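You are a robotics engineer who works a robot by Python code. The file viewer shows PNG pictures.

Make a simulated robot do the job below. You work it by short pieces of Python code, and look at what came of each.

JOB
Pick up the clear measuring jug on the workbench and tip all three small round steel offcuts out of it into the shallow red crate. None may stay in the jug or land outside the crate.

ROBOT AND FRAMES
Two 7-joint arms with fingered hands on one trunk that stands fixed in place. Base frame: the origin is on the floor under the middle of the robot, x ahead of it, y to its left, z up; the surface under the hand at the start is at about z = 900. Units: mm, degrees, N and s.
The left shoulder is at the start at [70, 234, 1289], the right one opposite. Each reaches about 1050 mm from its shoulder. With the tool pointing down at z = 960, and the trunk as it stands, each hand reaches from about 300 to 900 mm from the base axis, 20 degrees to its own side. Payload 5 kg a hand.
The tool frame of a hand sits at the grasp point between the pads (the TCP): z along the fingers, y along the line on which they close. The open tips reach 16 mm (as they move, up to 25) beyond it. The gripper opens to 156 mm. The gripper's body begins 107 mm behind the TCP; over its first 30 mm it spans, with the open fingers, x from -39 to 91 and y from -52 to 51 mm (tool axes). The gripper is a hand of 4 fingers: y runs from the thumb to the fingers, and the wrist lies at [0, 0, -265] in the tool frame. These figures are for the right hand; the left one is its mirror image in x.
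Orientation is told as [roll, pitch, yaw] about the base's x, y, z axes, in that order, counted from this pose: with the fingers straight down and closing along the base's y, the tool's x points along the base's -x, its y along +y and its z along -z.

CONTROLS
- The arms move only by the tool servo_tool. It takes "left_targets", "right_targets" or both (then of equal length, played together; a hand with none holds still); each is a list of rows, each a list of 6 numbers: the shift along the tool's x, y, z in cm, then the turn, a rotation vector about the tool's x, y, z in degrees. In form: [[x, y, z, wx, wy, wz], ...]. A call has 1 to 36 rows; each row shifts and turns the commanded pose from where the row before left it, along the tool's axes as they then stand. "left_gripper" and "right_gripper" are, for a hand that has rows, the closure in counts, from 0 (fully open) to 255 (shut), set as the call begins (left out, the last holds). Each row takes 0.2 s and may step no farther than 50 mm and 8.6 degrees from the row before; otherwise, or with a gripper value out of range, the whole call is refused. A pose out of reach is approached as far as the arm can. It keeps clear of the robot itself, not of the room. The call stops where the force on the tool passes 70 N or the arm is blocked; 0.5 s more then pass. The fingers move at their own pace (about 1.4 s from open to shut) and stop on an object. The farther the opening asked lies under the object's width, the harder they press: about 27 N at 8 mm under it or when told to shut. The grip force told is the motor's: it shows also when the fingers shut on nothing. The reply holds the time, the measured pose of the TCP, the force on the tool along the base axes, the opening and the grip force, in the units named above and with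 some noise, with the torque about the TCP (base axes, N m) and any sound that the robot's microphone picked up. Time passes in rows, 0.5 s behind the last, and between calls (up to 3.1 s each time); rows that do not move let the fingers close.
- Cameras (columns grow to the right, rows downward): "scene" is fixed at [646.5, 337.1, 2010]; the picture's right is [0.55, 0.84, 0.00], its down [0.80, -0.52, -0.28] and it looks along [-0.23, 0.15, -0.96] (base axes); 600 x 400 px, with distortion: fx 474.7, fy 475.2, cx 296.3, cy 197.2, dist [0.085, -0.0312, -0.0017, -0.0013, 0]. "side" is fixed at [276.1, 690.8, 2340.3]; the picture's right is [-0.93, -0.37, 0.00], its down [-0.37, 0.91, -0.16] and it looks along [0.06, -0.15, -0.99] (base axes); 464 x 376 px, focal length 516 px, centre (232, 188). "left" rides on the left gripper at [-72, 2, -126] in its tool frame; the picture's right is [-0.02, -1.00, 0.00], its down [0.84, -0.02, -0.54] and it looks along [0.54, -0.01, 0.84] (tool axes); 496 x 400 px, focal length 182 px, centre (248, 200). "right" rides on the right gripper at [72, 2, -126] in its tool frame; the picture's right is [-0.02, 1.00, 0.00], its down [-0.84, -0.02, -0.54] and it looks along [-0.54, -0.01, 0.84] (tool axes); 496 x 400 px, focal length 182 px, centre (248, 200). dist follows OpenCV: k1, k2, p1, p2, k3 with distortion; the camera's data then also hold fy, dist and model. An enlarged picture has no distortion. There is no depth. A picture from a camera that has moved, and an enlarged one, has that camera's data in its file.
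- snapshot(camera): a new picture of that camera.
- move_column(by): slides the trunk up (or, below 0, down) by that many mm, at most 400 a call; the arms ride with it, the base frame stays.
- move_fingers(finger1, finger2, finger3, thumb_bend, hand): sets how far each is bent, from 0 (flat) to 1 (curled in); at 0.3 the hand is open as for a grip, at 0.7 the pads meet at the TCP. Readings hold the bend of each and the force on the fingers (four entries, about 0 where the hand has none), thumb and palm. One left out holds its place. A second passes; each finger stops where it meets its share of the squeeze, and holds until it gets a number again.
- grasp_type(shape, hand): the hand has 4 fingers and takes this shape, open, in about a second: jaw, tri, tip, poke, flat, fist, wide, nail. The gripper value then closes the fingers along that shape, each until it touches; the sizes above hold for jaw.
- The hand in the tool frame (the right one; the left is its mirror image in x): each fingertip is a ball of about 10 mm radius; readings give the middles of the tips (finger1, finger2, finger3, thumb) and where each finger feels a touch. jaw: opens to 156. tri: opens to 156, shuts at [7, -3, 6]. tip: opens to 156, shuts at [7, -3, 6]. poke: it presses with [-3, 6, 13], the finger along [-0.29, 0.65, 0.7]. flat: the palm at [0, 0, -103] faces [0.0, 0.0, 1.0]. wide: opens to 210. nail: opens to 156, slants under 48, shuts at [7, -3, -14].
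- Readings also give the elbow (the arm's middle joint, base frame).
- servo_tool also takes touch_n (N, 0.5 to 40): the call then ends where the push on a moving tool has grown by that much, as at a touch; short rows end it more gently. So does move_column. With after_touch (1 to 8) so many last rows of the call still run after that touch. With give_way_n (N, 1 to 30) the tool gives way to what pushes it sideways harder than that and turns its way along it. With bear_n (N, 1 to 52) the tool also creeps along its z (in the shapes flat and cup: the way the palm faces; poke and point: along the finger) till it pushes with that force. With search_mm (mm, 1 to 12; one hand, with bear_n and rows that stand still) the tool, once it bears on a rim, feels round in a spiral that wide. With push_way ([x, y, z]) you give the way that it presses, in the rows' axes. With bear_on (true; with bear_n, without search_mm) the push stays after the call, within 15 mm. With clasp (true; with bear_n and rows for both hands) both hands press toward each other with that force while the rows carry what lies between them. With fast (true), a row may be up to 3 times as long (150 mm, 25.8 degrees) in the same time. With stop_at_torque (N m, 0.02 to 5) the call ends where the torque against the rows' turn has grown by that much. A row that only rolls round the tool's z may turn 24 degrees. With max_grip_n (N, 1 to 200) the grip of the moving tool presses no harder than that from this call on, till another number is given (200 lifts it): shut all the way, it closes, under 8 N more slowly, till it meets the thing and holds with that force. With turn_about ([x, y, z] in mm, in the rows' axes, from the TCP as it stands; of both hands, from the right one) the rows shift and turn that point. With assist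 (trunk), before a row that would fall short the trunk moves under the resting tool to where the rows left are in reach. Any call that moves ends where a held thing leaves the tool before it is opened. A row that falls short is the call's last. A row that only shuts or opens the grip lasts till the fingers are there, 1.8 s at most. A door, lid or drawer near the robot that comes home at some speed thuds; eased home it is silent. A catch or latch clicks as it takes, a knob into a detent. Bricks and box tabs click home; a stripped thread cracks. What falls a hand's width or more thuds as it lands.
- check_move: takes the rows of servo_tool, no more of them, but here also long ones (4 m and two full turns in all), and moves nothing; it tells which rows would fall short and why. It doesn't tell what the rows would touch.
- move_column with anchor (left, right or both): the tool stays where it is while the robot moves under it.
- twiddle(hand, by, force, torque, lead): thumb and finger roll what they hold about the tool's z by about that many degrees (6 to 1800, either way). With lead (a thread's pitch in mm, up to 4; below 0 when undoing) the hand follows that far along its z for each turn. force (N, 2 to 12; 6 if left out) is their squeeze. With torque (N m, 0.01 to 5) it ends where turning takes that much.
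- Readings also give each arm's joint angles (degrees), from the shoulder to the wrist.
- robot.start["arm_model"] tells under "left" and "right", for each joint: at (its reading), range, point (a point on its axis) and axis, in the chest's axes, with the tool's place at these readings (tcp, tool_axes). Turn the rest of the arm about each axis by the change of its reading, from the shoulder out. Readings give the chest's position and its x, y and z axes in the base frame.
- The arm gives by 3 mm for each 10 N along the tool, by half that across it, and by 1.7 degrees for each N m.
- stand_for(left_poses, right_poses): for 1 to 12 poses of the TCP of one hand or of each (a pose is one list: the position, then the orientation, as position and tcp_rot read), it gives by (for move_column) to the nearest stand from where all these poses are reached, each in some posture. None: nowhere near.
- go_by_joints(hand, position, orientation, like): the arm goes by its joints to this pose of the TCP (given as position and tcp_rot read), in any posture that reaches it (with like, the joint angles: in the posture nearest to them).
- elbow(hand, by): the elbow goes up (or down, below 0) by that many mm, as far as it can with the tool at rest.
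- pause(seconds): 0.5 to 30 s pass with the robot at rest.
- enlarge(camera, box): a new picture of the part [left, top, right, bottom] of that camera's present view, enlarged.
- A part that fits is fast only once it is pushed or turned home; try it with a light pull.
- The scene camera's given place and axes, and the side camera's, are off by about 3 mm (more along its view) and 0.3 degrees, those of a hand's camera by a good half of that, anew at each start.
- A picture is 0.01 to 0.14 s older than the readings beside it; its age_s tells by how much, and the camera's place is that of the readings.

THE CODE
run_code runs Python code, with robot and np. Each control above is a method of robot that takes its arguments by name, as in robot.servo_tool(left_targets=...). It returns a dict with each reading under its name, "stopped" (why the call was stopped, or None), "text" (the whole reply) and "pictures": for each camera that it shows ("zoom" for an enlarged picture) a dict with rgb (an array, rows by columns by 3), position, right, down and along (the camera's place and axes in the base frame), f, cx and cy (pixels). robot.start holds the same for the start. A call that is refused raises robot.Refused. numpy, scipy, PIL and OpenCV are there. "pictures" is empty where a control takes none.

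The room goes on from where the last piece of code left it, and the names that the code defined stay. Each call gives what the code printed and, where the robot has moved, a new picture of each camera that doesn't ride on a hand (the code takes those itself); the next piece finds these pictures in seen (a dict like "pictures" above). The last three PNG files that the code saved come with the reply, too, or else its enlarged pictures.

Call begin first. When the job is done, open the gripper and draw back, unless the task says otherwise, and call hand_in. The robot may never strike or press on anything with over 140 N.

Request:
begin()

```text
The code runs in /workdir/runs/start0.
time_s: 0.0
left_position: [397.1, 414.5, 1310.9]
left_tcp_rot: [-0.1, 0.0, -0.1]
left_contact_force: [0.6, 0.1, -1.0]
left_moment: [0.03, -0.02, 0.02]
left_finger_gap: 155.9
left_grip_force: 0.0
left_shape: jaw
left_bend: [0.3, 0.3, 0.3, 0.3]
left_finger forces: [0.0, 0.0, 0.0, 0.1, 0.1, 0.1]
left_fingertips: [[-21.7, 88.1, 5.7], [21.0, 87.7, 6.1], [22.4, -87.5, 6.2], [-22.7, -88.2, 6.1]]
left_joint angles: [31.1, 117.4, -6.9, 108.2, -58.2, 106.0, -76.4]
left_elbow: [16.0, 546.4, 1442.9]
right_position: [620.9, 113.9, 1350.1]
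right_tcp_rot: [0.0, 0.0, 0.0]
right_contact_force: [0.2, -0.1, -0.7]
right_moment: [-0.02, 0.0, -0.02]
right_finger_gap: 155.7
right_grip_force: 0.1
right_shape: jaw
right_bend: [0.3, 0.3, 0.3, 0.3]
right_finger forces: [0.0, 0.1, 0.1, 0.1, 0.1, 0.0]
right_fingertips: [[22.3, 87.2, 6.3], [-22.2, 86.6, 6.4], [-22.6, -87.1, 6.3], [22.0, -87.0, 6.1]]
right_joint angles: [111.7, 0.3, -72.0, 63.2, 102.7, -115.2, -20.8]
right_elbow: [393.9, -201.1, 1429.6]
trunk travel left (down, up): [-675.0, 265.0]
chest position: [0.4, 0.6, 1288.7]
chest axes: [[1.0, -0.0002, -0.0001], [0.0002, 1.0, -0.0002], [0.0001, 0.0002, 1.0]]
at 0 s; pictures: scene, side
```

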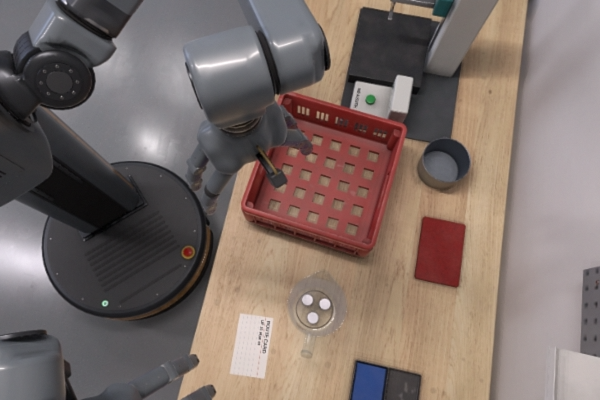

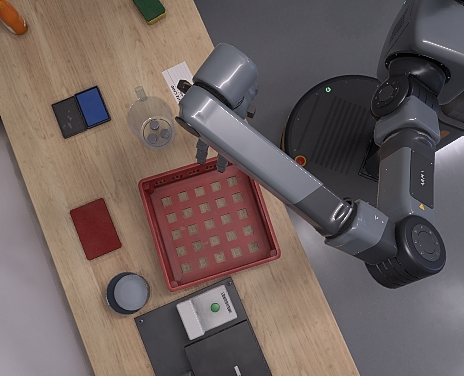

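```python
from PIL import Image
import cv2
print(robot.start.keys())
print({k:(v if k!='rgb' else v.shape) for k,v in robot.start['pictures']['scene'].items()})
print(robot.start['arm_model'])
def save(p,name,scale=1):
    im=Image.fromarray(p['rgb'])
    if scale!=1: im=im.resize((int(im.width*scale),int(im.height*scale)),Image.LANCZOS)
    im.save(name)
z1=robot.enlarge(camera='scene',box=[270,255,370,375])['pictures']['zoom']
z2=robot.enlarge(camera='side',box=[110,75,200,165])['pictures']['zoom']
z3=robot.enlarge(camera='side',box=[125,145,295,305])['pictures']['zoom']
for i,z in enumerate([z1,z2,z3]):
    print({k:(v if k!='rgb' else v.shape) for k,v in z.items()})
    save(z,f'z{i}.png')
```

```text
dict_keys(['stopped', 'text', 'time_s', 'left_position', 'left_tcp_rot', 'left_contact_force', 'left_moment', 'left_finger_gap', 'left_grip_force', 'left_shape', 'left_bend', 'left_finger forces', 'left_fingertips', 'left_joint angles', 'left_elbow', 'right_position', 'right_tcp_rot', 'right_contact_force', 'right_moment', 'right_finger_gap', 'right_grip_force', 'right_shape', 'right_bend', 'right_finger forces', 'right_fingertips', 'right_joint angles', 'right_elbow', 'trunk travel left (down, up)', 'chest position', 'chest axes', 'pictures', 'arm_model'])
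{'position': array([ 646.5,  337.1, 2010. ]), 'right': array([0.5456, 0.838 , 0.    ]), 'down': array([ 0.8046, -0.5239, -0.2796]), 'along': array([-0.2343,  0.1526, -0.9601]), 'f': 474.7, 'cx': 296.3, 'cy': 197.2, 'fy': 475.2, 'dist': array([ 0.085 , -0.0312, -0.0017, -0.0013,  0.    ]), 'model': 'radial', 'age_s': 0.07, 'rgb': (400, 600, 3)}
{'left': {'at': [31.08, 117.42, -6.86, 108.23, -58.19, 106.05, -76.39], 'range': [[-66.0, 170.0], [-23.0, 147.0], [-147.0, 147.0], [2.0, 144.0], [-164.0, 164.0], [-115.0, 115.0], [-172.0, 172.0]], 'point': [[69.8, 156.7, 0.1], [69.8, 233.3, 0.1], [44.8, 326.9, 41.7], [16.0, 547.0, 152.6], [144.2, 544.7, 206.8], [396.6, 414.0, 286.4], [396.7, 414.0, 231.4]], 'axis': [[0.0, -1.0, -0.0002], [0.8564, -0.0001, 0.5163], [0.2378, -0.8876, -0.3946], [0.3527, 0.4574, -0.8163], [-0.934, 0.2255, -0.2772], [0.2347, 0.9721, 0.0003], [-0.0008, -0.0001, 1.0]], 'slides': [False, False, False, False, False, False, False], 'tcp': [396.9, 414.0, 21.8], 'tool_axes': [[-1.0, -0.0008, -0.0008], [-0.0008, 1.0, 0.0001], [0.0008, 0.0001, -1.0]]}, 'right': {'at': [111.68, 0.29, -71.96, 63.19, 102.71, -115.17, -20.75], 'range': [[-66.0, 170.0], [-23.0, 147.0], [-147.0, 147.0], [2.0, 144.0], [-164.0, 164.0], [-115.0, 115.0], [-172.0, 172.0]], 'point': [[69.8, -157.3, 0.1], [69.8, -233.9, 0.0], [167.8, -234.4, 39.0], [392.7, -204.5, 139.4], [465.0, -104.3, 203.5], [620.7, 114.8, 325.7], [620.7, 114.8, 270.7]], 'axis': [[0.0, -1.0, -0.0002], [0.3696, 0.0002, -0.9292], [0.9292, -0.0052, 0.3696], [-0.3529, -0.3099, 0.8828], [0.321, 0.8462, 0.4254], [0.935, -0.3547, 0.0], [0.0001, 0.0001, -1.0]], 'slides': [False, False, False, False, False, False, False], 'tcp': [620.7, 114.8, 61.1], 'tool_axes': [[-1.0, 0.0004, -0.0001], [0.0004, 1.0, 0.0001], [0.0001, 0.0001, -1.0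]]}}
{'position': array([ 646.5,  337.1, 2010. ]), 'right': array([0.5456, 0.838 , 0.    ]), 'down': array([ 0.8046, -0.5239, -0.2796]), 'along': array([-0.2343,  0.1526, -0.9601]), 'f': 1587.0, 'cx': 220.8, 'cy': -192.8, 'age_s': 0.07, 'rgb': (396, 600, 3)}
{'position': array([ 276.1,  690.8, 2340.3]), 'right': array([-0.9271, -0.3749,  0.    ]), 'down': array([-0.3699,  0.9147, -0.1628]), 'along': array([ 0.061 , -0.1509, -0.9867]), 'f': 2157.9, 'cx': 553.7, 'cy': 472.1, 'age_s': 0.082, 'rgb': (376, 464, 3)}
{'position': array([ 276.1,  690.8, 2340.3]), 'right': array([-0.9271, -0.3749,  0.    ]), 'down': array([-0.3699,  0.9147, -0.1628]), 'along': array([ 0.061 , -0.1509, -0.9867]), 'f': 1213.8, 'cx': 283.7, 'cy': 101.0, 'age_s': 0.082, 'rgb': (376, 464, 3)}
at 0 s; pictures: z0.png, z1.png, z2.png
```

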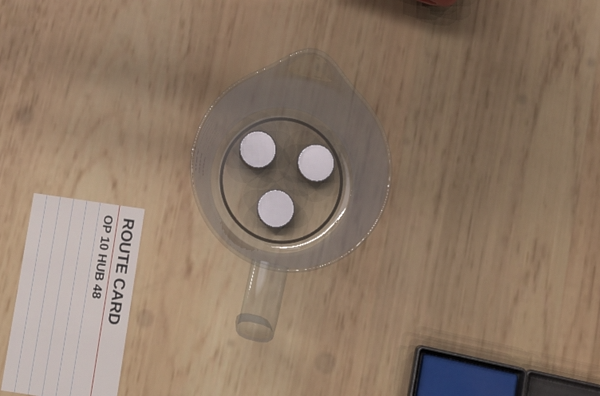

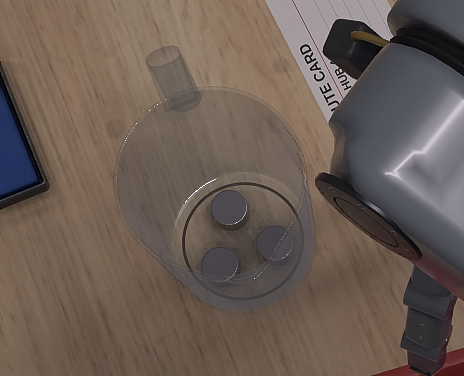

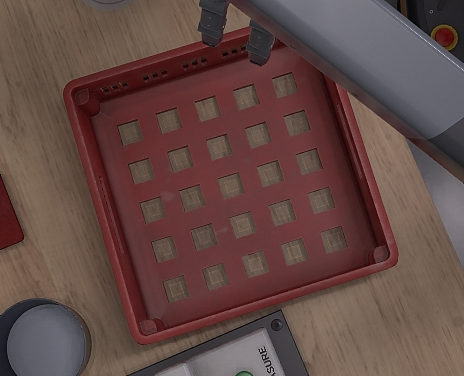

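```python
def ray(p,u,v):
    if 'dist' in p and p.get('dist') is not None:
        K=np.array([[p['f'],0,p['cx']],[0,p.get('fy',p['f']),p['cy']],[0,0,1]])
        xy=cv2.undistortPoints(np.array([[[u,v]]],float),K,np.array(p['dist'],float))[0,0]
    else:
        xy=np.array([(u-p['cx'])/p['f'],(v-p['cy'])/p.get('fy',p['f'])])
    d=np.array(p['along'])+xy[0]*np.array(p['right'])+xy[1]*np.array(p['down'])
    return np.array(p['position'],float),d/np.linalg.norm(d)
def onz(p,u,v,z):
    o,d=ray(p,u,v); return o+d*(z-o[2])/d[2]
def tri(*obs):
    A=np.zeros((3,3));b=np.zeros(3);rs=[]
    for p,u,v in obs:
        o,d=ray(p,u,v);M=np.eye(3)-np.outer(d,d);A+=M;b+=M@o;rs.append((o,M))
    x=np.linalg.solve(A,b)
    return x,[round(float(np.linalg.norm(M@(x-o))),1) for o,M in rs]
def proj(p,X):
    X=np.atleast_2d(X)-np.array(p['position'])
    c=np.stack([X@np.array(p['right']),X@np.array(p['down']),X@np.array(p['along'])],1)
    if p.get('dist') is not None:
        K=np.array([[p['f'],0,p['cx']],[0,p.get('fy',p['f']),p['cy']],[0,0,1]])
        return cv2.projectPoints(c,np.zeros(3),np.zeros(3),K,np.array(p['dist'],float))[0][:,0]
    return np.stack([p['cx']+p['f']*c[:,0]/c[:,2],p['cy']+p.get('fy',p['f'])*c[:,1]/c[:,2]],1)
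np.set_printoptions(precision=1,suppress=True)
print('discs')
print(tri((z1,275.5,208),(z2,229.5,207)))
print(tri((z1,257.5,149),(z2,275,242)))
print(tri((z1,316,162.5),(z2,219.5,264)))
print('spout',tri((z1,311,48),(z2,253,279)))
print('handle end',tri((z1,255,327),(z2,162,55)))
print('rim c',tri((z1,291,171),(z2,211,182)))
print('base c',tri((z1,281,180),(z2,241,241)))
S=robot.start['pictures']['scene'];D=robot.start['pictures']['side']
print('crate')
print(tri((S,372,254),(z3,66,84)))
print(tri((S,407,124),(z3,136,345)))
print(tri((S,279,90),(z3,398,265)))
print(onz(S,241,215,960))
for u,v in [(130,132),(283,86),(176,289),(333,239),(231,186)]: print(onz(z3,u,v,903))
print('card',onz(z1,34,194,900),onz(z1,144,208,900))
z4=robot.enlarge(camera='scene',box=[230,80,420,270])['pictures']['zoom'];save(z4,'z4.png',1.5)
z5=robot.enlarge(camera='scene',box=[280,265,355,365])['pictures']['zoom'];save(z5,'z5.png',1.5)
```

```text
discs
(array([633.9, 388.9, 931.3]), [0.4, 0.4])
(array([595.7, 399.9, 932. ]), [0.4, 0.4])
(array([624.3, 427.7, 931.5]), [0.6, 0.6])
spout (array([ 570. ,  452.2, 1058.5]), [0.8, 0.8])
handle end (array([ 684.9,  336.8, 1040.2]), [0.8, 0.8])
rim c (array([ 622.4,  402.8, 1044.6]), [0.2, 0.2])
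base c (array([621.1, 403.5, 913.5]), [1.3, 1.3])
crate
(array([ 592.9,  561.4, 1005.9]), [2.2, 2.2])
(array([ 402.4,  790.6, 1037.4]), [1.0, 1.0])
(array([ 173. ,  604.7, 1024.4]), [5.6, 5.6])
[357.  375.5 960. ]
[521.2 574.7 903. ]
[372.6 454.4 903. ]
[398.2 724.9 903. ]
[249.3 602.  903. ]
[384.6 589.2 903. ]
card [535.9 257.5 900. ] [584.6 315.3 900. ]
at 0 s; pictures: z4.png, z5.png
```

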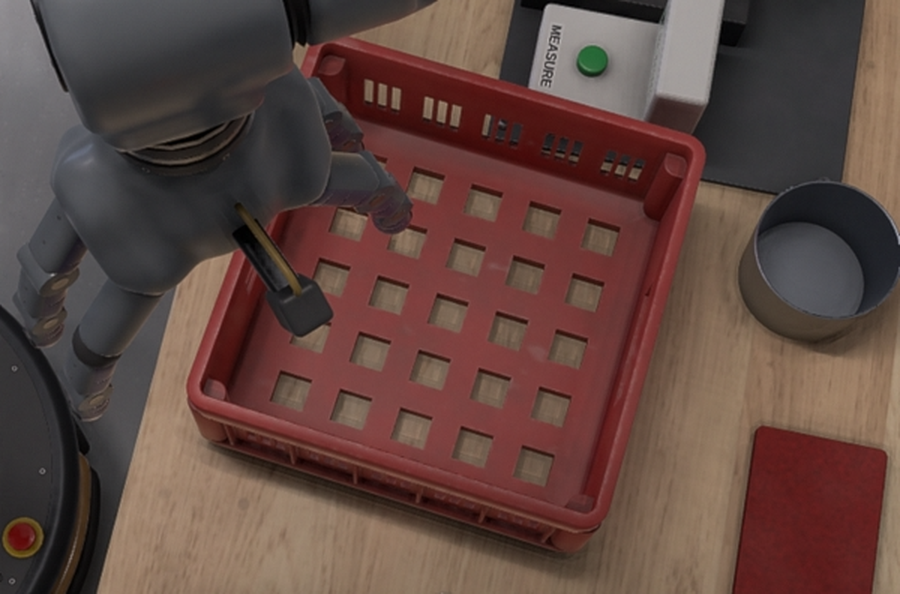

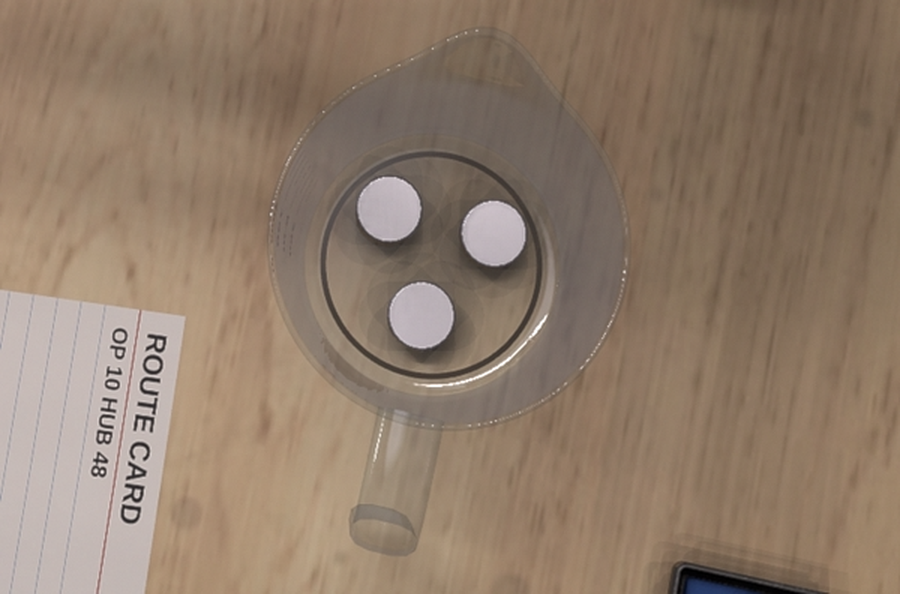

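```python
L0=robot.snapshot(camera='left')['pictures']['left'];R0=robot.snapshot(camera='right')['pictures']['right']
save(L0,'l.png',2);save(R0,'r.png',2)
print(proj(R0,[[622,403,900],[622,403,1050]]))
c=proj(R0,[622,403,975])[0]
zr=robot.enlarge(camera='right',box=[int(c[0]-50),int(c[1]-45),int(c[0]+50),int(c[1]+45)])['pictures']['zoom'];save(zr,'zr.png',2)
```

```text
[[349.3 109.7]
 [381.6 118.6]]
at 0 s; pictures: l.png, r.png, zr.png
```

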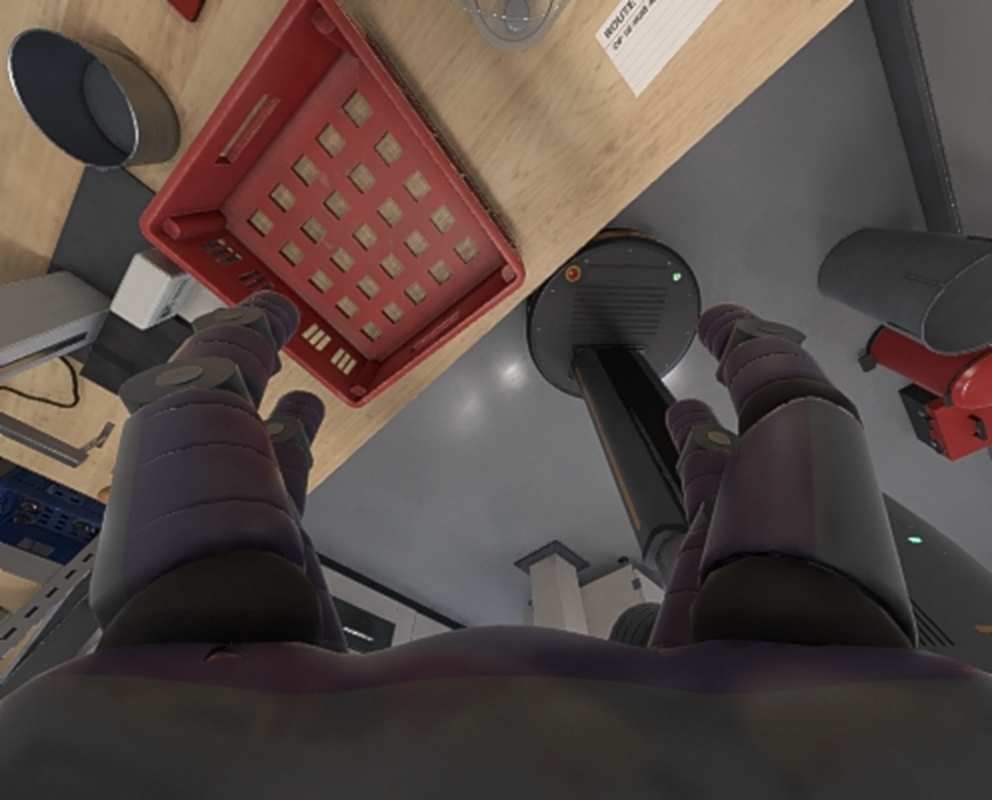

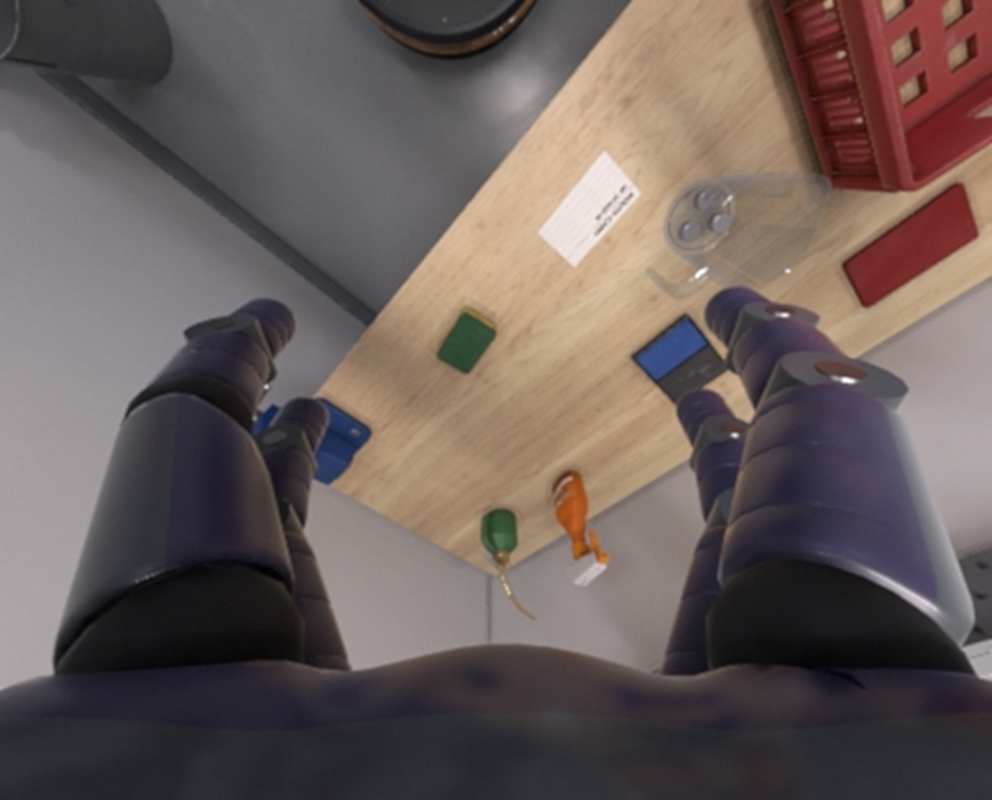

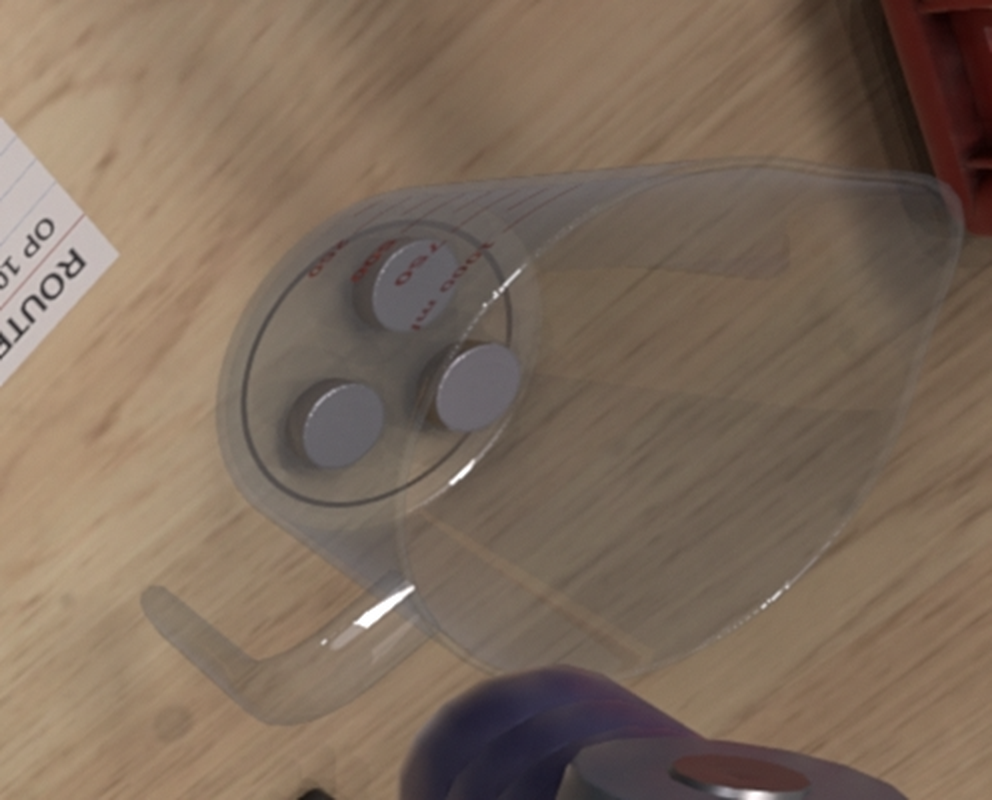

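```python
from scipy.optimize import least_squares
def h(u,v): return (u-0.5)/2,(v-0.5)/2
print('discs',tri((z1,275.5,208),(z2,229.5,207),(zr,*h(342,424))),tri((z1,257.5,149),(z2,275,242),(zr,*h(414,286))),tri((z1,316,162.5),(z2,219.5,264),(zr,*h(478,387))))
print('spout',tri((z1,311,48),(z2,253,279),(zr,*h(955,195))))
print('handle corner',tri((z1,255,327),(z2,162,55),(zr,*h(265,705))))
print('card corner',tri((z1,144,208),(zr,*h(118,254))))
print('card corner2',tri((z1,34,194),(R0,*h(605,152)),(L0,*h(637,96))))
print('card corner1',tri((z1,144,208),(R0,*h(641,191)),(L0,*h(596,38))))
def circ(c,r,n=360):
    a=np.linspace(0,2*np.pi,n);return np.stack([c[0]+r*np.cos(a),c[1]+r*np.sin(a),c[2]+0*a],1)
def fitc(obs,x0):
    def res(x):
        out=[]
        for p,pts in obs:
            for u,v in pts:
                q=onz(p,u,v,x[2]);out.append(np.hypot(*(q[:2]-x[:2]))-x[3])
        return out
    s=least_squares(res,x0);return s.x,np.abs(s.fun).max()
rim=fitc([(z1,[(192,165),(390,178),(300,271),(215,236),(360,243),(215,105)]),(z2,[(116,182),(210,86),(306,182),(140,119),(280,117),(148,252)]),(zr,[h(*q) for q in [(398,525),(462,650),(775,598),(880,470),(500,290),(600,205)]])],[622,403,1045,59])
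print('rim',rim)
ring=fitc([(z1,[(220,180),(342,180),(281,119),(281,242)]),(z2,[(183,243),(241,184),(241,299),(299,241)]),(zr,[h(*q) for q in [(243,405),(340,505),(511,315),(415,221)]])],[622,403,905,40])
print('ring',ring)
base=fitc([(z2,[(250,311),(315,255),(295,293)]),(zr,[h(*q) for q in [(218,410),(245,495),(250,305),(330,225)]]),],[622,403,905,50])
print('base',base)
print('crate corners')
print(tri((z3,66,84),(L0,*h(312,-8)),(R0,*h(900,190))))
print(tri((z3,136,345),(L0,*h(139,224)),(z4,703/1.5,140/1.5)))
print(tri((z3,398,265),(L0,*h(357,407)),(z4,335/1.5,35/1.5)))
print(tri((L0,*h(526,273)),(z4,188/1.5,402/1.5)))
print(tri((z3,66,84),(z4,595/1.5,528/1.5),(R0,*h(900,190))))
print('holes',tri((z3,130,132),(z4,534/1.5,467/1.5),(L0,*h(357,108))),tri((z3,283,86),(z4,291/1.5,391/1.5),(L0,*h(466,249))),tri((z3,176,289),(z4,601/1.5,237/1.5),(L0,*h(260,222))))
```

```text
discs (array([634.7, 387.6, 921.6]), [1.9, 2.0, 1.4]) (array([596.4, 398.6, 922.4]), [2.1, 1.8, 1.3]) (array([625. , 426.7, 921.9]), [1.9, 2.0, 1.4])
spout (array([ 570.4,  451.4, 1049. ]), [2.3, 2.2, 1.4])
handle corner (array([ 687.8,  334.3, 1027.8]), [3.5, 1.6, 2.4])
card corner (array([585.8, 314.8, 899.9]), [1.3, 1.3])
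card corner2 (array([538.3, 258. , 902.2]), [2.1, 0.8, 2.1])
card corner1 (array([585.1, 314. , 901. ]), [1.3, 1.5, 1.6])
rim (array([ 621.7,  402.2, 1046.9,   58.9]), np.float64(2.372810428415846))
ring (array([621.7, 402.4, 904.2,  40.7]), np.float64(3.2416193342987114))
base (array([621.7, 402.3, 903.1,  49.2]), np.float64(0.9816640069626601))
crate corners
(array([ 585. ,  563.2, 1013.4]), [4.9, 5.1, 3.6])
(array([ 404. ,  792.6, 1018.4]), [1.1, 5.8, 6.6])
(array([ 176.9,  611.9, 1010.7]), [3.8, 4.7, 8.1])
(array([ 370. ,  381.5, 1034.1]), [3.6, 3.6])
(array([ 586. ,  562.5, 1013.1]), [3.8, 3.3, 3.7])
holes (array([518.6, 575.4, 918.3]), [0.5, 1.4, 1.8]) (array([371.6, 455.9, 917.7]), [0.9, 3.2, 3.2]) (array([397.3, 724.9, 913.9]), [0.2, 3.5, 3.4])
at 0 s; pictures: none, as the robot has not moved
```

```python
from scipy.spatial.transform import Rotation as Rot, Slerp
R0m=np.diag([-1.,1,-1])
def rpy2R(r): return Rot.from_euler('xyz',r,degrees=True).as_matrix()@R0m
def R2rpy(R): return Rot.from_matrix(R@R0m.T).as_euler('xyz',degrees=True)
def rv(v): return Rot.from_rotvec(np.radians(v)).as_matrix()
def handR(az,pd,roll):
    # az: heading, pd: pitch below horizontal, roll about tool z (0 = camera on top)
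    return rpy2R([0,-(90-pd),az])@rv([0,0,roll])
AM=robot.start['arm_model']['left']
q0=np.array(AM['at']);lim=np.array(AM['range'])
PT=np.array(AM['point']);AX=np.array(AM['axis']);AX=AX/np.linalg.norm(AX,axis=1)[:,None]
def fk(q,cz=1288.7):
    R=np.eye(3);t=np.zeros(3);pts=[]
    for i in range(7):
        pts.append(R@PT[i]+t)
        Ri=rv(AX[i]*(q[i]-q0[i]));ti=PT[i]-Ri@PT[i]
        t=R@ti+t;R=R@Ri
    c=np.array([0.4,0.6,cz])
    return R@np.array(AM['tcp'])+t+c,R@np.array(AM['tool_axes']).T,np.array(pts)+c
def ik(P,R,qi,cz=1288.7,w=0.02):
    def res(q):
        p,r,_=fk(q,cz)
        return np.r_[p-P,np.degrees(Rot.from_matrix(r@R.T).as_rotvec())*4,w*(q-qi)]
    s=least_squares(res,np.clip(qi,lim[:,0]+3.1,lim[:,1]-3.1),bounds=(lim[:,0]+3,lim[:,1]-3))
    return s.x,np.linalg.norm(s.fun[:6])
JC=np.array([622,402.4])
print('handle bottom',[ (z,onz(zr,*h(150,595),z)) for z in (930,945,960)])
G=np.array([622,402.4,982])
rng=np.random.default_rng(0)
def sols(P,R,cz,n=14):
    out=[]
    for k in range(n):
        qi=lim[:,0]+(lim[:,1]-lim[:,0])*rng.random(7)
        q,e=ik(P,R,qi,cz)
        if e<1: out.append(q)
    return out
for roll in (0,180):
    print('grasp roll',roll)
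    for q in sols(G,handR(8,27,roll),1288.7): print(q,fk(q)[2][3])
```

```text
handle bottom [(930, array([682.7, 333.2, 930. ])), (945, array([679. , 327.2, 945. ])), (960, array([675.3, 321.3, 960. ]))]
grasp roll 0
[  -4.9  -20.    37.9  126.5 -154.4   58.8 -131.6] [ 67.2 132.7 950.7]
[126.7 -15.4 144.  127.1 -21.9 -63.2 -47.4] [ 361.9  159.  1472.9]
[-39.   65.9   6.1 128.9 -11.5 -41.2 169. ] [   7.3  556.1 1159.3]
[ -36.5   62.6   24.5  127.4 -160.1   41.3  -39.1] [   5.1  552.1 1150.7]
[ -26.7   38.4   23.2  126.5 -154.1   44.5  -68.8] [ -23.1  462.5 1036.6]
[  37.4   95.5  -78.1  127.4  -20.3  -41.4 -158. ] [  74.6  586.8 1294.4]
grasp roll 180
[124.2 -20.  141.8 127.3 -20.8 -64.1 137.3] [ 363.6  132.7 1456.9]
[-21.6  20.1   6.2 131.1   1.9 -48.9 -68.3] [-20.2 358.2 971.1]
[126.7 -15.4 144.  127.1 -21.9 -63.2 132.6] [ 361.9  159.  1472.9]
[-28.3  41.8   3.8 130.3  -3.2 -44.3 -42.3] [ -24.4  469.6 1043.7]
[126.7 -15.4 144.  127.1 -21.9 -63.2 132.6] [ 361.9  158.9 1472.9]
[126.7 -15.4 144.  127.1 -21.9 -63.2 132.6] [ 361.8  158.9 1472.9]
[ -18.4   11.8   27.   126.1 -151.8   50.5   81.6] [ -9.5 320.6 956.1]
[  -4.9  -20.    37.9  126.5 -154.4   58.8   48.4] [ 67.2 132.7 950.7]
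at 0 s; pictures: none, as the robot has not moved
```

```python
def interp(poses,dp=25,da=8):
    out=[]
    for (P0,Ra),(P1,Rb) in zip(poses[:-1],poses[1:]):
        w=Rot.from_matrix(Ra.T@Rb).as_rotvec()
        n=max(1,int(np.ceil(max(np.linalg.norm(P1-P0)/dp,np.degrees(np.linalg.norm(w))/da))))
        for k in range(1,n+1): out.append((P0+(P1-P0)*k/n,Ra@Rot.from_rotvec(w*k/n).as_matrix()))
    return out
def track(path,q,cz):
    Q=[];E=[]
    for P,R in path:
        q,e=ik(P,R,q,cz,w=0.05);Q.append(q);E.append(e)
    return np.array(Q),np.array(E)
def jugframe(Rg,Gp):
    return Rg.T@np.array([0,0,1.]),Rg.T@(np.array([622,402.4,1047])-Gp)
def lipoff(R,u_t,rim_t):
    u=R@u_t;d=np.array([0,0,-1.])+u[2]*u;d/=np.linalg.norm(d)
    return R@rim_t+59*d,np.degrees(np.arccos(u[2])),u
for r0 in (0,180):
  Rg=handR(8,25,r0);u_t,rim_t=jugframe(Rg,G)
  for cz in (1288.7,1420,1540):
    st=(np.array([397,414,1311+cz-1288.7]),rpy2R([0,0,0]))
    pre=G-Rg[:,2]*130
    Q,E=track(interp([st,(pre+[0,0,200],handR(8,60,r0/2)),(pre+[0,0,120],Rg),(pre,Rg),(G,Rg)],50,15),q0,cz)
    print('r0',r0,'cz',cz,'grasp',Q[-1],'err',E.max().round(1))
    for az in (10,40,70,90):
        ps=[(G,Rg),(G+[0,0,150],Rg),(np.array([400,570,1140.]),handR(az,25,r0))]
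        for roll,ph in ((-60,25),(-120,22),(-160,15)):
            R=handR(az,ph,r0+roll);lo,th,u=lipoff(R,u_t,rim_t)
            ps.append((np.array([383,586,1030 if roll==-60 else 975.])-lo,R))
        Q2,E2=track(interp(ps,50,15),Q[-1],cz)
        print('   az',az,Q2[-1],'err',E2.max().round(1),'margin',np.minimum(Q2-lim[:,0],lim[:,1]-Q2).min(0),'tilt',round(th),'elb',fk(Q2[-1],cz)[2][3])
```

```text
r0 0 cz 1288.7 grasp [ 128.9  106.5 -144.   127.6 -161.    38.   -26.4] err 38.5
   az 10 [ 44.6 142.1 -99.  128.  -99.3 -36.9  82.4] err 52.3 margin [39.1  3.   7.9  5.8  5.8 65.8 71.4] tilt 135 elb [-114.   475.5 1468.5]
   az 40 [  91.4  144.  -103.6  141.  -161.    35.2  140.6] err 58.0 margin [39.1  3.   7.9  3.   3.  51.7  3. ] tilt 135 elb [-195.   466.3 1274.6]
   az 70 [  82.7  109.4  -93.1  141.  -161.   101.5  169. ] err 42.4 margin [39.   3.   7.9  3.   3.  13.5  3. ] tilt 135 elb [ -15.1  576.2 1298.1]
   az 90 [ 103.2  107.9 -109.6  137.6 -161.   112.   169. ] err 51.3 margin [31.  34.2  7.9  3.   3.   3.   3. ] tilt 135 elb [  -3.7  577.8 1260.2]
r0 0 cz 1420 grasp [ -26.7   27.5   15.4  113.1 -161.    26.3  -76.5] err 51.4
   az 10 [-47.1  -1.4  47.3 115.4 -70.5  32.8 -14.5] err 0.1 margin [ 3.  21.6 91.  12.4  5.2 69.8 39.1] tilt 135 elb [-172.2  249.3 1164. ]
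   az 40 [ -38.7  -20.    46.9  127.9 -130.6   15.4   35.1] err 13.9 margin [25.5  3.  90.3  3.   3.  66.6 59.4] tilt 135 elb [-123.7  136.2 1141.8]
   az 70 [ -34.8  -20.    50.5  131.7 -161.    21.1   71.8] err 100.5 margin [31.2  3.  90.9  3.   3.  63.3 59.7] tilt 135 elb [-106.1  137.5 1129.9]
   az 90 [ -31.5  -20.    55.3  133.3 -161.    30.2   78.4] err 160.2 margin [34.5  3.  87.   3.   3.  64.1 54.5] tilt 135 elb [ -91.1  139.1 1120.8]
r0 0 cz 1540 grasp [ -22.1   22.9    9.2   95.1 -161.    11.4  -83.2] err 92.1
   az 10 [-51.4   9.7  28.7 103.9 -24.8  21.3 -60.1] err 0.3 margin [  3.   28.2 104.9  23.7   4.1  84.8  15.1] tilt 135 elb [-180.2  308.8 1303. ]
   az 40 [ -46.6   -0.9   29.8  108.1 -109.8  -11.5   25.1] err 0.1 margin [ 19.4   3.  102.8  12.5   3.   84.5  84.8] tilt 135 elb [-165.6  244.7 1277.8]
   az 70 [-26.5 -19.3  27.1 104.6 -91.9 -36.9 -10.5] err 91.9 margin [33.2  3.  97.2 12.8  3.  78.1 58.9] tilt 135 elb [ -54.   132.  1225.9]
   az 90 [-13.3 -20.   27.5  96.1 -92.6 -58.7 -11.3] err 156.3 margin [35.4  3.  92.8 11.1  3.  56.3 49.6] tilt 135 elb [  21.6  128.  1207. ]
r0 180 cz 1288.7 grasp [ -16.7  111.4   -5.1  127.9 -161.    41.5 -169. ] err 56.5
   az 10 [  54.8  144.  -102.2  128.3 -106.8  -29.6  -94.3] err 71.2 margin [62.4  3.  44.3  3.   3.  74.4  3. ] tilt 135 elb [-150.7  466.4 1436.1]
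   az 40 [ -29.6  144.   -20.2  141.  -161.    86.7   50.6] err 67.7 margin [36.4  3.  51.5  3.   3.  28.3  3. ] tilt 135 elb [ 234.1  449.6 1515.1]
   az 70 [ -13.8  131.8  -19.3  141.  -145.4   93.3   37.1] err 15.4 margin [ 52.2   3.  111.    3.    3.   18.9   3. ] tilt 135 elb [ 154.2  503.2 1500.9]
   az 90 [ -21.6  115.8   -3.5  128.8 -137.2  112.    29.1] err 15.4 margin [ 32.   21.1 128.    3.2   3.    3.    3. ] tilt 135 elb [ 156.3  551.1 1417.3]
r0 180 cz 1420 grasp [ -57.   111.8   24.2  115.4 -161.    41.4 -169. ] err 71.8
   az 10 [  88.2  139.9 -129.6  116.9 -127.7  -22.2  -95.3] err 66.4 margin [24.4  3.  16.4  4.7  3.  73.1  3. ] tilt 135 elb [-182.8  479.6 1407.2]
   az 40 [  99.4  144.  -119.9  135.1 -161.    33.   -48.5] err 75.4 margin [24.4  3.  12.6  3.   3.  65.3  3. ] tilt 135 elb [-191.   463.5 1360.2]
   az 70 [ -48.4  115.5   -0.7  129.  -161.   102.2   40.5] err 54.4 margin [ 12.6   3.  125.5   5.1   3.   12.8   3. ] tilt 135 elb [ 204.9  551.2 1495.8]
   az 90 [ -63.   115.7   20.4  116.7 -142.6  109.7   41. ] err 54.4 margin [  3.    3.  122.4   8.4   3.    5.3   3. ] tilt 135 elb [ 229.   545.6 1466.5]
r0 180 cz 1540 grasp [ -63.   144.    11.8  108.8 -161.    40.5 -136. ] err 111.2
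   az 10 [ 110.5  144.  -144.   105.3 -159.2  -19.7  -77.3] err 108.7 margin [ 3.   3.   3.  11.5  3.  59.2  3. ] tilt 135 elb [-176.2  456.1 1419.9]
   az 40 [ -63.   143.7   -7.7  125.7 -161.    79.1   61.4] err 86.0 margin [  3.    3.  131.7  11.9   3.   34.1  36.4] tilt 135 elb [ 334.8  445.7 1638.5]
   az 70 [ -63.   116.5    5.6  120.6 -161.    89.9   45.9] err 86.0 margin [  3.    3.  131.7  17.4   3.   25.1  36.4] tilt 135 elb [ 227.4  546.9 1583.6]
   az 90 [ -63.   131.2    6.3  111.8 -130.4   84.2   54.2] err 86.0 margin [  3.    3.  131.7  20.5   3.   22.2  36.4] tilt 135 elb [ 293.7  495.8 1617.4]
at 0 s; pictures: none, as the robot has not moved
```

```python
mid=lim.mean(1);half=(lim[:,1]-lim[:,0])/2
def ik2(P,R,qi,cz,w=0.05,wl=1.0):
    def res(q):
        p,r,_=fk(q,cz)
        return np.r_[p-P,np.degrees(Rot.from_matrix(r@R.T).as_rotvec())*4,w*(q-qi),wl*((q-mid)/half)**5]
    s=least_squares(res,np.clip(qi,lim[:,0]+3.1,lim[:,1]-3.1),bounds=(lim[:,0]+3,lim[:,1]-3))
    return s.x,np.linalg.norm(s.fun[:6])
def track2(path,q,cz):
    Q=[];E=[]
    for P,R in path:
        q,e=ik2(P,R,q,cz);Q.append(q);E.append(e)
    return np.array(Q),np.array(E)
for r0,qi in ((0,np.array([10,70,-50,120,-20,-41,-150.])),(180,np.array([-25,45,4,125,-3,-44,-42.]))):
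  Rg=handR(8,25,r0);u_t,rim_t=jugframe(Rg,G)
  for cz in (1288.7,1400,1500):
    qg,e=ik2(G,Rg,qi,cz)
    print('r0',r0,'cz',cz,'grasp',qg,'err',e.round(1),'elb',fk(qg,cz)[2][3])
    for az in (30,55,75):
        ps=[(G,Rg),(G+[0,0,150],Rg),(np.array([420,580,1140.]),handR(az,25,r0))]
        for roll,ph in ((-60,25),(-120,22),(-160,15)):
            R=handR(az,ph,r0+roll);lo,th,u=lipoff(R,u_t,rim_t)
            ps.append((np.array([383,600,1030 if roll==-60 else 975.])-lo,R))
        Q2,E2=track2(interp(ps,50,15),qg,cz)
        print('   az',az,Q2[-1],'err',E2.max().round(1),'margin',np.minimum(Q2-lim[:,0],lim[:,1]-Q2).min(0),'q6min',np.abs(Q2[:,5]).min().round(),'elb',fk(Q2[-1],cz)[2][3])
```

```text
r0 0 cz 1288.7 grasp [  10.1   97.1  -52.9  126.4  -25.6  -42.6 -150.4] err 0.0 elb [  86.7  585.8 1309.6]
   az 30 [  41.   138.6 -102.7  137.7  -59.2  -48.    49.1] err 33.8 margin [ 73.6   3.   44.3   3.  104.8  63.   21. ] q6min 25.0 elb [ -94.1  490.3 1467.1]
   az 55 [  99.7  134.4 -144.   141.   -37.4  -70.3   -1.4] err 82.1 margin [ 54.7   3.    3.    3.  126.6  30.   21. ] q6min 36.0 elb [-154.2  498.4 1223.8]
   az 75 [ 103.8  112.9 -144.   141.   -14.8 -105.1    6. ] err 59.1 margin [ 42.4   3.    3.    3.  144.8   3.    3. ] q6min 36.0 elb [ -38.8  565.2 1234.9]
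r0 0 cz 1400 grasp [   4.3   81.9  -53.8  112.6  -39.   -41.9 -147.5] err 0.0 elb [  95.3  578.1 1326.3]
   az 30 [  44.   118.9 -114.3  125.7  -60.9  -60.1   47.3] err 0.0 margin [ 71.6  11.5  32.7   5.1 103.1  54.9  22.2] q6min 42.0 elb [ -39.   556.1 1494. ]
   az 55 [  74.3  110.5 -137.   131.9  -33.5  -82.7   25.5] err 15.8 margin [ 66.2  23.6   3.    3.  130.5  32.3   3.3] q6min 42.0 elb [ -34.4  570.9 1404.8]
   az 75 [  67.    94.8 -124.   130.9   -6.7 -106.    31.4] err 3.0 margin [ 71.6  39.8  13.5   3.  130.9   9.   19.7] q6min 42.0 elb [  61.2  586.3 1384.1]
r0 0 cz 1500 grasp [   4.2   69.   -56.5   97.   -51.6  -39.  -141.2] err 0.1 elb [  99.4  552.2 1350.5]
   az 30 [ 10.3 100.  -91.6 112.5 -55.1 -74.3  54.2] err 0.0 margin [ 70.1  28.5  55.4  15.2 108.9  40.7  23.1] q6min 41.0 elb [  64.3  585.7 1528.1]
   az 55 [ -1.1  91.2 -72.9 118.7 -27.2 -90.6  42.5] err 0.0 margin [ 64.9  40.3  74.1   9.3 118.9  24.4  23.1] q6min 41.0 elb [  79.4  585.9 1476.3]
   az 75 [ -17.6   77.1  -43.7  115.9  -14.8 -103.6   32.1] err 0.0 margin [ 48.4  54.7  89.6  12.6 118.9  11.4  23.1] q6min 41.0 elb [  62.5  571.4 1397.1]
r0 180 cz 1288.7 grasp [-29.1  40.7   3.6 129.6  -6.6 -41.6 -40.7] err 0.0 elb [ -29.9  464.6 1041.2]
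   az 30 [-63.    8.5  38.2 141.  -21.2 -16.9 130.4] err 73.7 margin [  3.   31.5 101.9   3.  138.1  62.2  41.6] q6min 17.0 elb [-225.1  305.8 1109.4]
   az 55 [-42.    1.8  23.1 141.  -44.2 -49.1 131.6] err 39.5 margin [  3.    3.  102.9   3.  119.8  38.9  40.4] q6min 47.0 elb [-142.1  257.8 1007.9]
   az 75 [-18.7 -14.8  19.9 134.3 -64.  -60.  123.7] err 6.4 margin [ 25.7   3.  120.2   3.  100.   33.   48.3] q6min 47.0 elb [-10.4 154.9 954.4]
r0 180 cz 1400 grasp [-27.2  29.1  -1.2 115.9 -17.9 -28.8 -41.4] err 0.0 elb [ -41.2  404.2 1111.7]
   az 30 [-41.5 -14.3  37.3 138.9  28.  -22.9  56.5] err 18.8 margin [  3.    8.7 109.7   3.  136.   68.8 115.5] q6min 23.0 elb [-138.9  166.2 1124. ]
   az 55 [-33.8 -20.   26.9 129.3 -53.3 -26.7 126.1] err 2.5 margin [ 28.5   3.  120.1   3.  110.7  56.5  45.9] q6min 27.0 elb [ -92.1  127.7 1105.3]
   az 75 [-27.3 -11.2  19.1 122.5 -70.1 -55.4 145.3] err 0.0 margin [ 35.6  11.8 127.4   6.5  93.9  25.2  26.7] q6min 35.0 elb [ -61.4  176.  1077.8]
r0 180 cz 1500 grasp [-23.1  15.5   0.1 101.  -23.  -16.2 -48.8] err 0.1 elb [ -32.7  327.7 1175.8]
   az 30 [-38.8 -14.9  36.7 127.2  43.8 -15.   37.4] err 0.0 margin [ 12.8   6.9 110.3  10.2 120.2  79.9 123.5] q6min 15.0 elb [-125.4  162.8 1215. ]
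   az 55 [-33.2 -18.8  31.3 113.2 -82.  -17.8 159.8] err 0.2 margin [ 29.3   3.  115.7  14.   82.   65.4  12.2] q6min 18.0 elb [ -91.4  136.7 1201.8]
   az 75 [-28.1  -9.7  19.7 108.6 -78.4 -51.7 162.2] err 0.0 margin [ 36.   13.3 126.1  18.1  85.6  45.1   9.8] q6min 23.0 elb [ -66.4  185.6 1178.3]
at 0 s; pictures: none, as the robot has not moved
```

```python
state={'r':robot.start}
def pose(hand='left',r=None):
    r=r or state['r'];return np.array(r[hand+'_position'],float),rpy2R(r[hand+'_tcp_rot'])
def rows_from(start,path):
    P,R=start;rows=[]
    for P1,R1 in path:
        rows.append(list(R.T@(P1-P)/10)+list(np.degrees(Rot.from_matrix(R.T@R1).as_rotvec())));P,R=P1,R1
    return [[float(v) for v in r] for r in rows]
def brief(r,hand='left'):
    state['r']=r
    print('t',r['time_s'],'stopped',r['stopped'])
    for k in ('position','tcp_rot','contact_force','moment','finger_gap','grip_force','joint angles','elbow'): print('  ',k,r[hand+'_'+k],end=';')
    print('  chest',r['chest position'])
    for l in r['text'].split('\n'):
        if not (l.startswith('left_') or l.startswith('right_') or l.startswith('chest') or l.startswith('time_s') or l.startswith('trunk travel')): print('  >',l)
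def go(poses,hand='left',dp=25,da=6,**kw):
    st=pose(hand);rows=rows_from(st,interp([st]+poses,dp,da))
    for i in range(0,len(rows),36):
        r=robot.servo_tool(**{hand+'_targets':rows[i:i+36]},**kw);brief(r,hand)
        if r['stopped']: break
    return r
Pl,Rl=pose('left',robot.start)
def ontoolx(u,v,x):
    o,d=ray(L0,*h(u,v));o=Rl.T@(o-Pl);d=Rl.T@d;return o+d*(x-o[0])/d[0]
for q in [(315,585),(300,500),(265,410),(280,350),(298,315)]: print('inner',ontoolx(*q,-22),ontoolx(*q,-12))
for q in [(95,600),(110,490),(130,415),(170,355),(200,320),(245,295)]: print('outer',ontoolx(*q,-30))
r=robot.move_column(by=215);brief(r)
P,R=pose('right')
r=go([(P+[-20,-200,-100],R)],'right')
```

```text
inner [-22.   27.1 -96.8] [-12.   31.9 -91. ]
inner [-22.   36.2 -81.3] [-12.   42.8 -72.6]
inner [-22.   57.  -53.8] [-12.   67.7 -39.6]
inner [-22.   69.9 -20.7] [-12.   83.1  -0. ]
inner [-22.   78.6  10.7] [-12.   93.5  37.5]
outer [ -30.    47.4 -103.5]
outer [-30.   60.2 -87.1]
outer [-30.   73.3 -67.9]
outer [-30.   85.  -41.7]
outer [-30.   94.  -17.3]
outer [-30.   95.    8.6]
t 3.2 stopped None
   position [396.9, 415.6, 1524.6];   tcp_rot [-0.2, 0.0, -0.1];   contact_force [0.9, -0.5, -0.1];   moment [0.01, 0.0, 0.0];   finger_gap 155.9;   grip_force 0.0;   joint angles [31.1, 117.3, -6.8, 108.2, -58.3, 106.2, -76.4];   elbow [16.2, 548.5, 1658.4];  chest [1.3, 0.6, 1504.3]
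t 5.5 stopped None
   position [601.3, -85.1, 1466.3];   tcp_rot [0.3, 0.0, 0.0];   contact_force [-0.3, 0.0, -0.1];   moment [0.01, 0.0, 0.0];   finger_gap 155.7;   grip_force 0.0;   joint angles [115.3, 36.8, -89.4, 99.9, 113.0, -101.6, -24.4];   elbow [341.9, -417.2, 1635.8];  chest [-0.7, -1.2, 1504.4]
  > right joints allow a turn about the tool's z of: [220.0, -150.0]
at 5 s; pictures: scene, side
```

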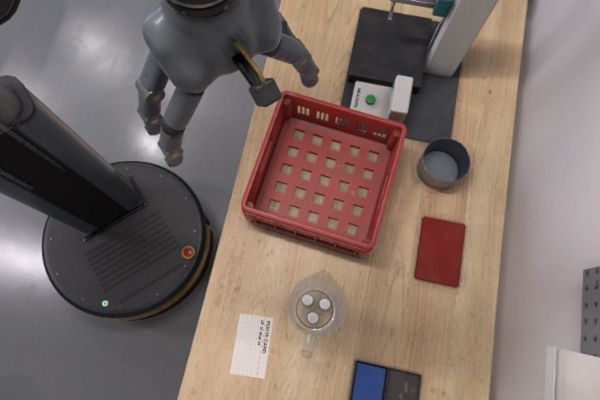

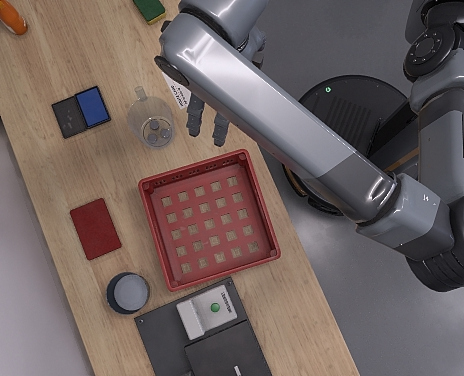

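```python
zc1=robot.enlarge(camera='scene',box=[230,80,420,270])['pictures']['zoom'];save(zc1,'zc1.png',2)
zc2=robot.enlarge(camera='side',box=[125,140,295,300])['pictures']['zoom'];save(zc2,'zc2.png',2)
cz=1504.4
Rg=handR(8,25,0)
qn=np.array(state['r']['left_joint angles'])
for Ph in ([600,400,1350],[650,400,1450],[560,393,1250]):
    Ph=np.array(Ph,float)
    qh,e=ik2(Ph,Rg,np.array([5,85,-55,110,-45,-50,-145.]),cz);print(Ph,qh,e)
    for s in np.linspace(0,1,6):
        p,R,pts=fk(qn+(qh-qn)*s,cz);print('   ',p,R[:,2].round(2),pts[5])
```

```text
[ 600.  400. 1350.] [  16.4  125.6  -45.5  141.   -10.3  -35.  -142.9] 0.10695297184629725
    [ 397.4  414.7 1526.8] [ 0. -0. -1.] [ 397.2  415.  1791.4]
    [ 472.9  333.3 1468.9] [ 0.2 -0.3 -0.9] [ 417.8  401.  1718.7]
    [ 534.6  271.1 1438.1] [ 0.4 -0.5 -0.8] [ 423.3  390.3 1646.5]
    [ 587.3  258.  1420. ] [ 0.7 -0.5 -0.6] [ 414.8  381.8 1577.9]
    [ 618.2  305.7 1393.1] [ 0.8 -0.3 -0.5] [ 393.9  374.3 1515.6]
    [ 600.  400. 1350.] [ 0.9  0.1 -0.4] [ 362.5  366.7 1461.6]
[ 650.  400. 1450.] [  11.5  139.3  -28.1  135.8    7.   -24.3 -141. ] 0.1581676473214038
    [ 397.4  414.7 1526.8] [ 0. -0. -1.] [ 397.2  415.  1791.4]
    [ 465.6  326.9 1497.8] [ 0.2 -0.2 -0.9] [ 412.1  393.5 1748.3]
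    [ 529.8  261.5 1491.5] [ 0.4 -0.4 -0.8] [ 421.8  378.5 1702.8]
    [ 594.2  247.3 1492.5] [ 0.6 -0.5 -0.6] [ 425.7  369.4 1655.9]
    [ 644.3  297.1 1480.9] [ 0.8 -0.3 -0.5] [ 422.9  365.8 1608.5]
    [ 650.   400.  1449.9] [ 0.9  0.1 -0.4] [ 412.4  366.7 1561.6]
[ 560.  393. 1250.] [  13.2  114.8  -58.3  139.2  -29.1  -44.2 -138.5] 0.05071990192400719
    [ 397.4  414.7 1526.8] [ 0. -0. -1.] [ 397.2  415.  1791.4]
    [ 484.2  347.3 1439.9] [ 0.2 -0.2 -0.9] [ 428.3  411.3 1690.5]
    [ 546.3  292.6 1379.1] [ 0.4 -0.4 -0.8] [ 433.   404.3 1590.5]
    [ 587.5  278.5 1335.8] [ 0.7 -0.4 -0.6] [ 413.7  393.5 1498.8]
    [ 598.5  315.9 1294.2] [ 0.8 -0.2 -0.5] [ 374.9  378.5 1421.2]
    [ 560.  393. 1250.] [ 0.9  0.1 -0.4] [ 322.5  359.6 1361.7]
at 5 s; pictures: zc1.png, zc2.png
```

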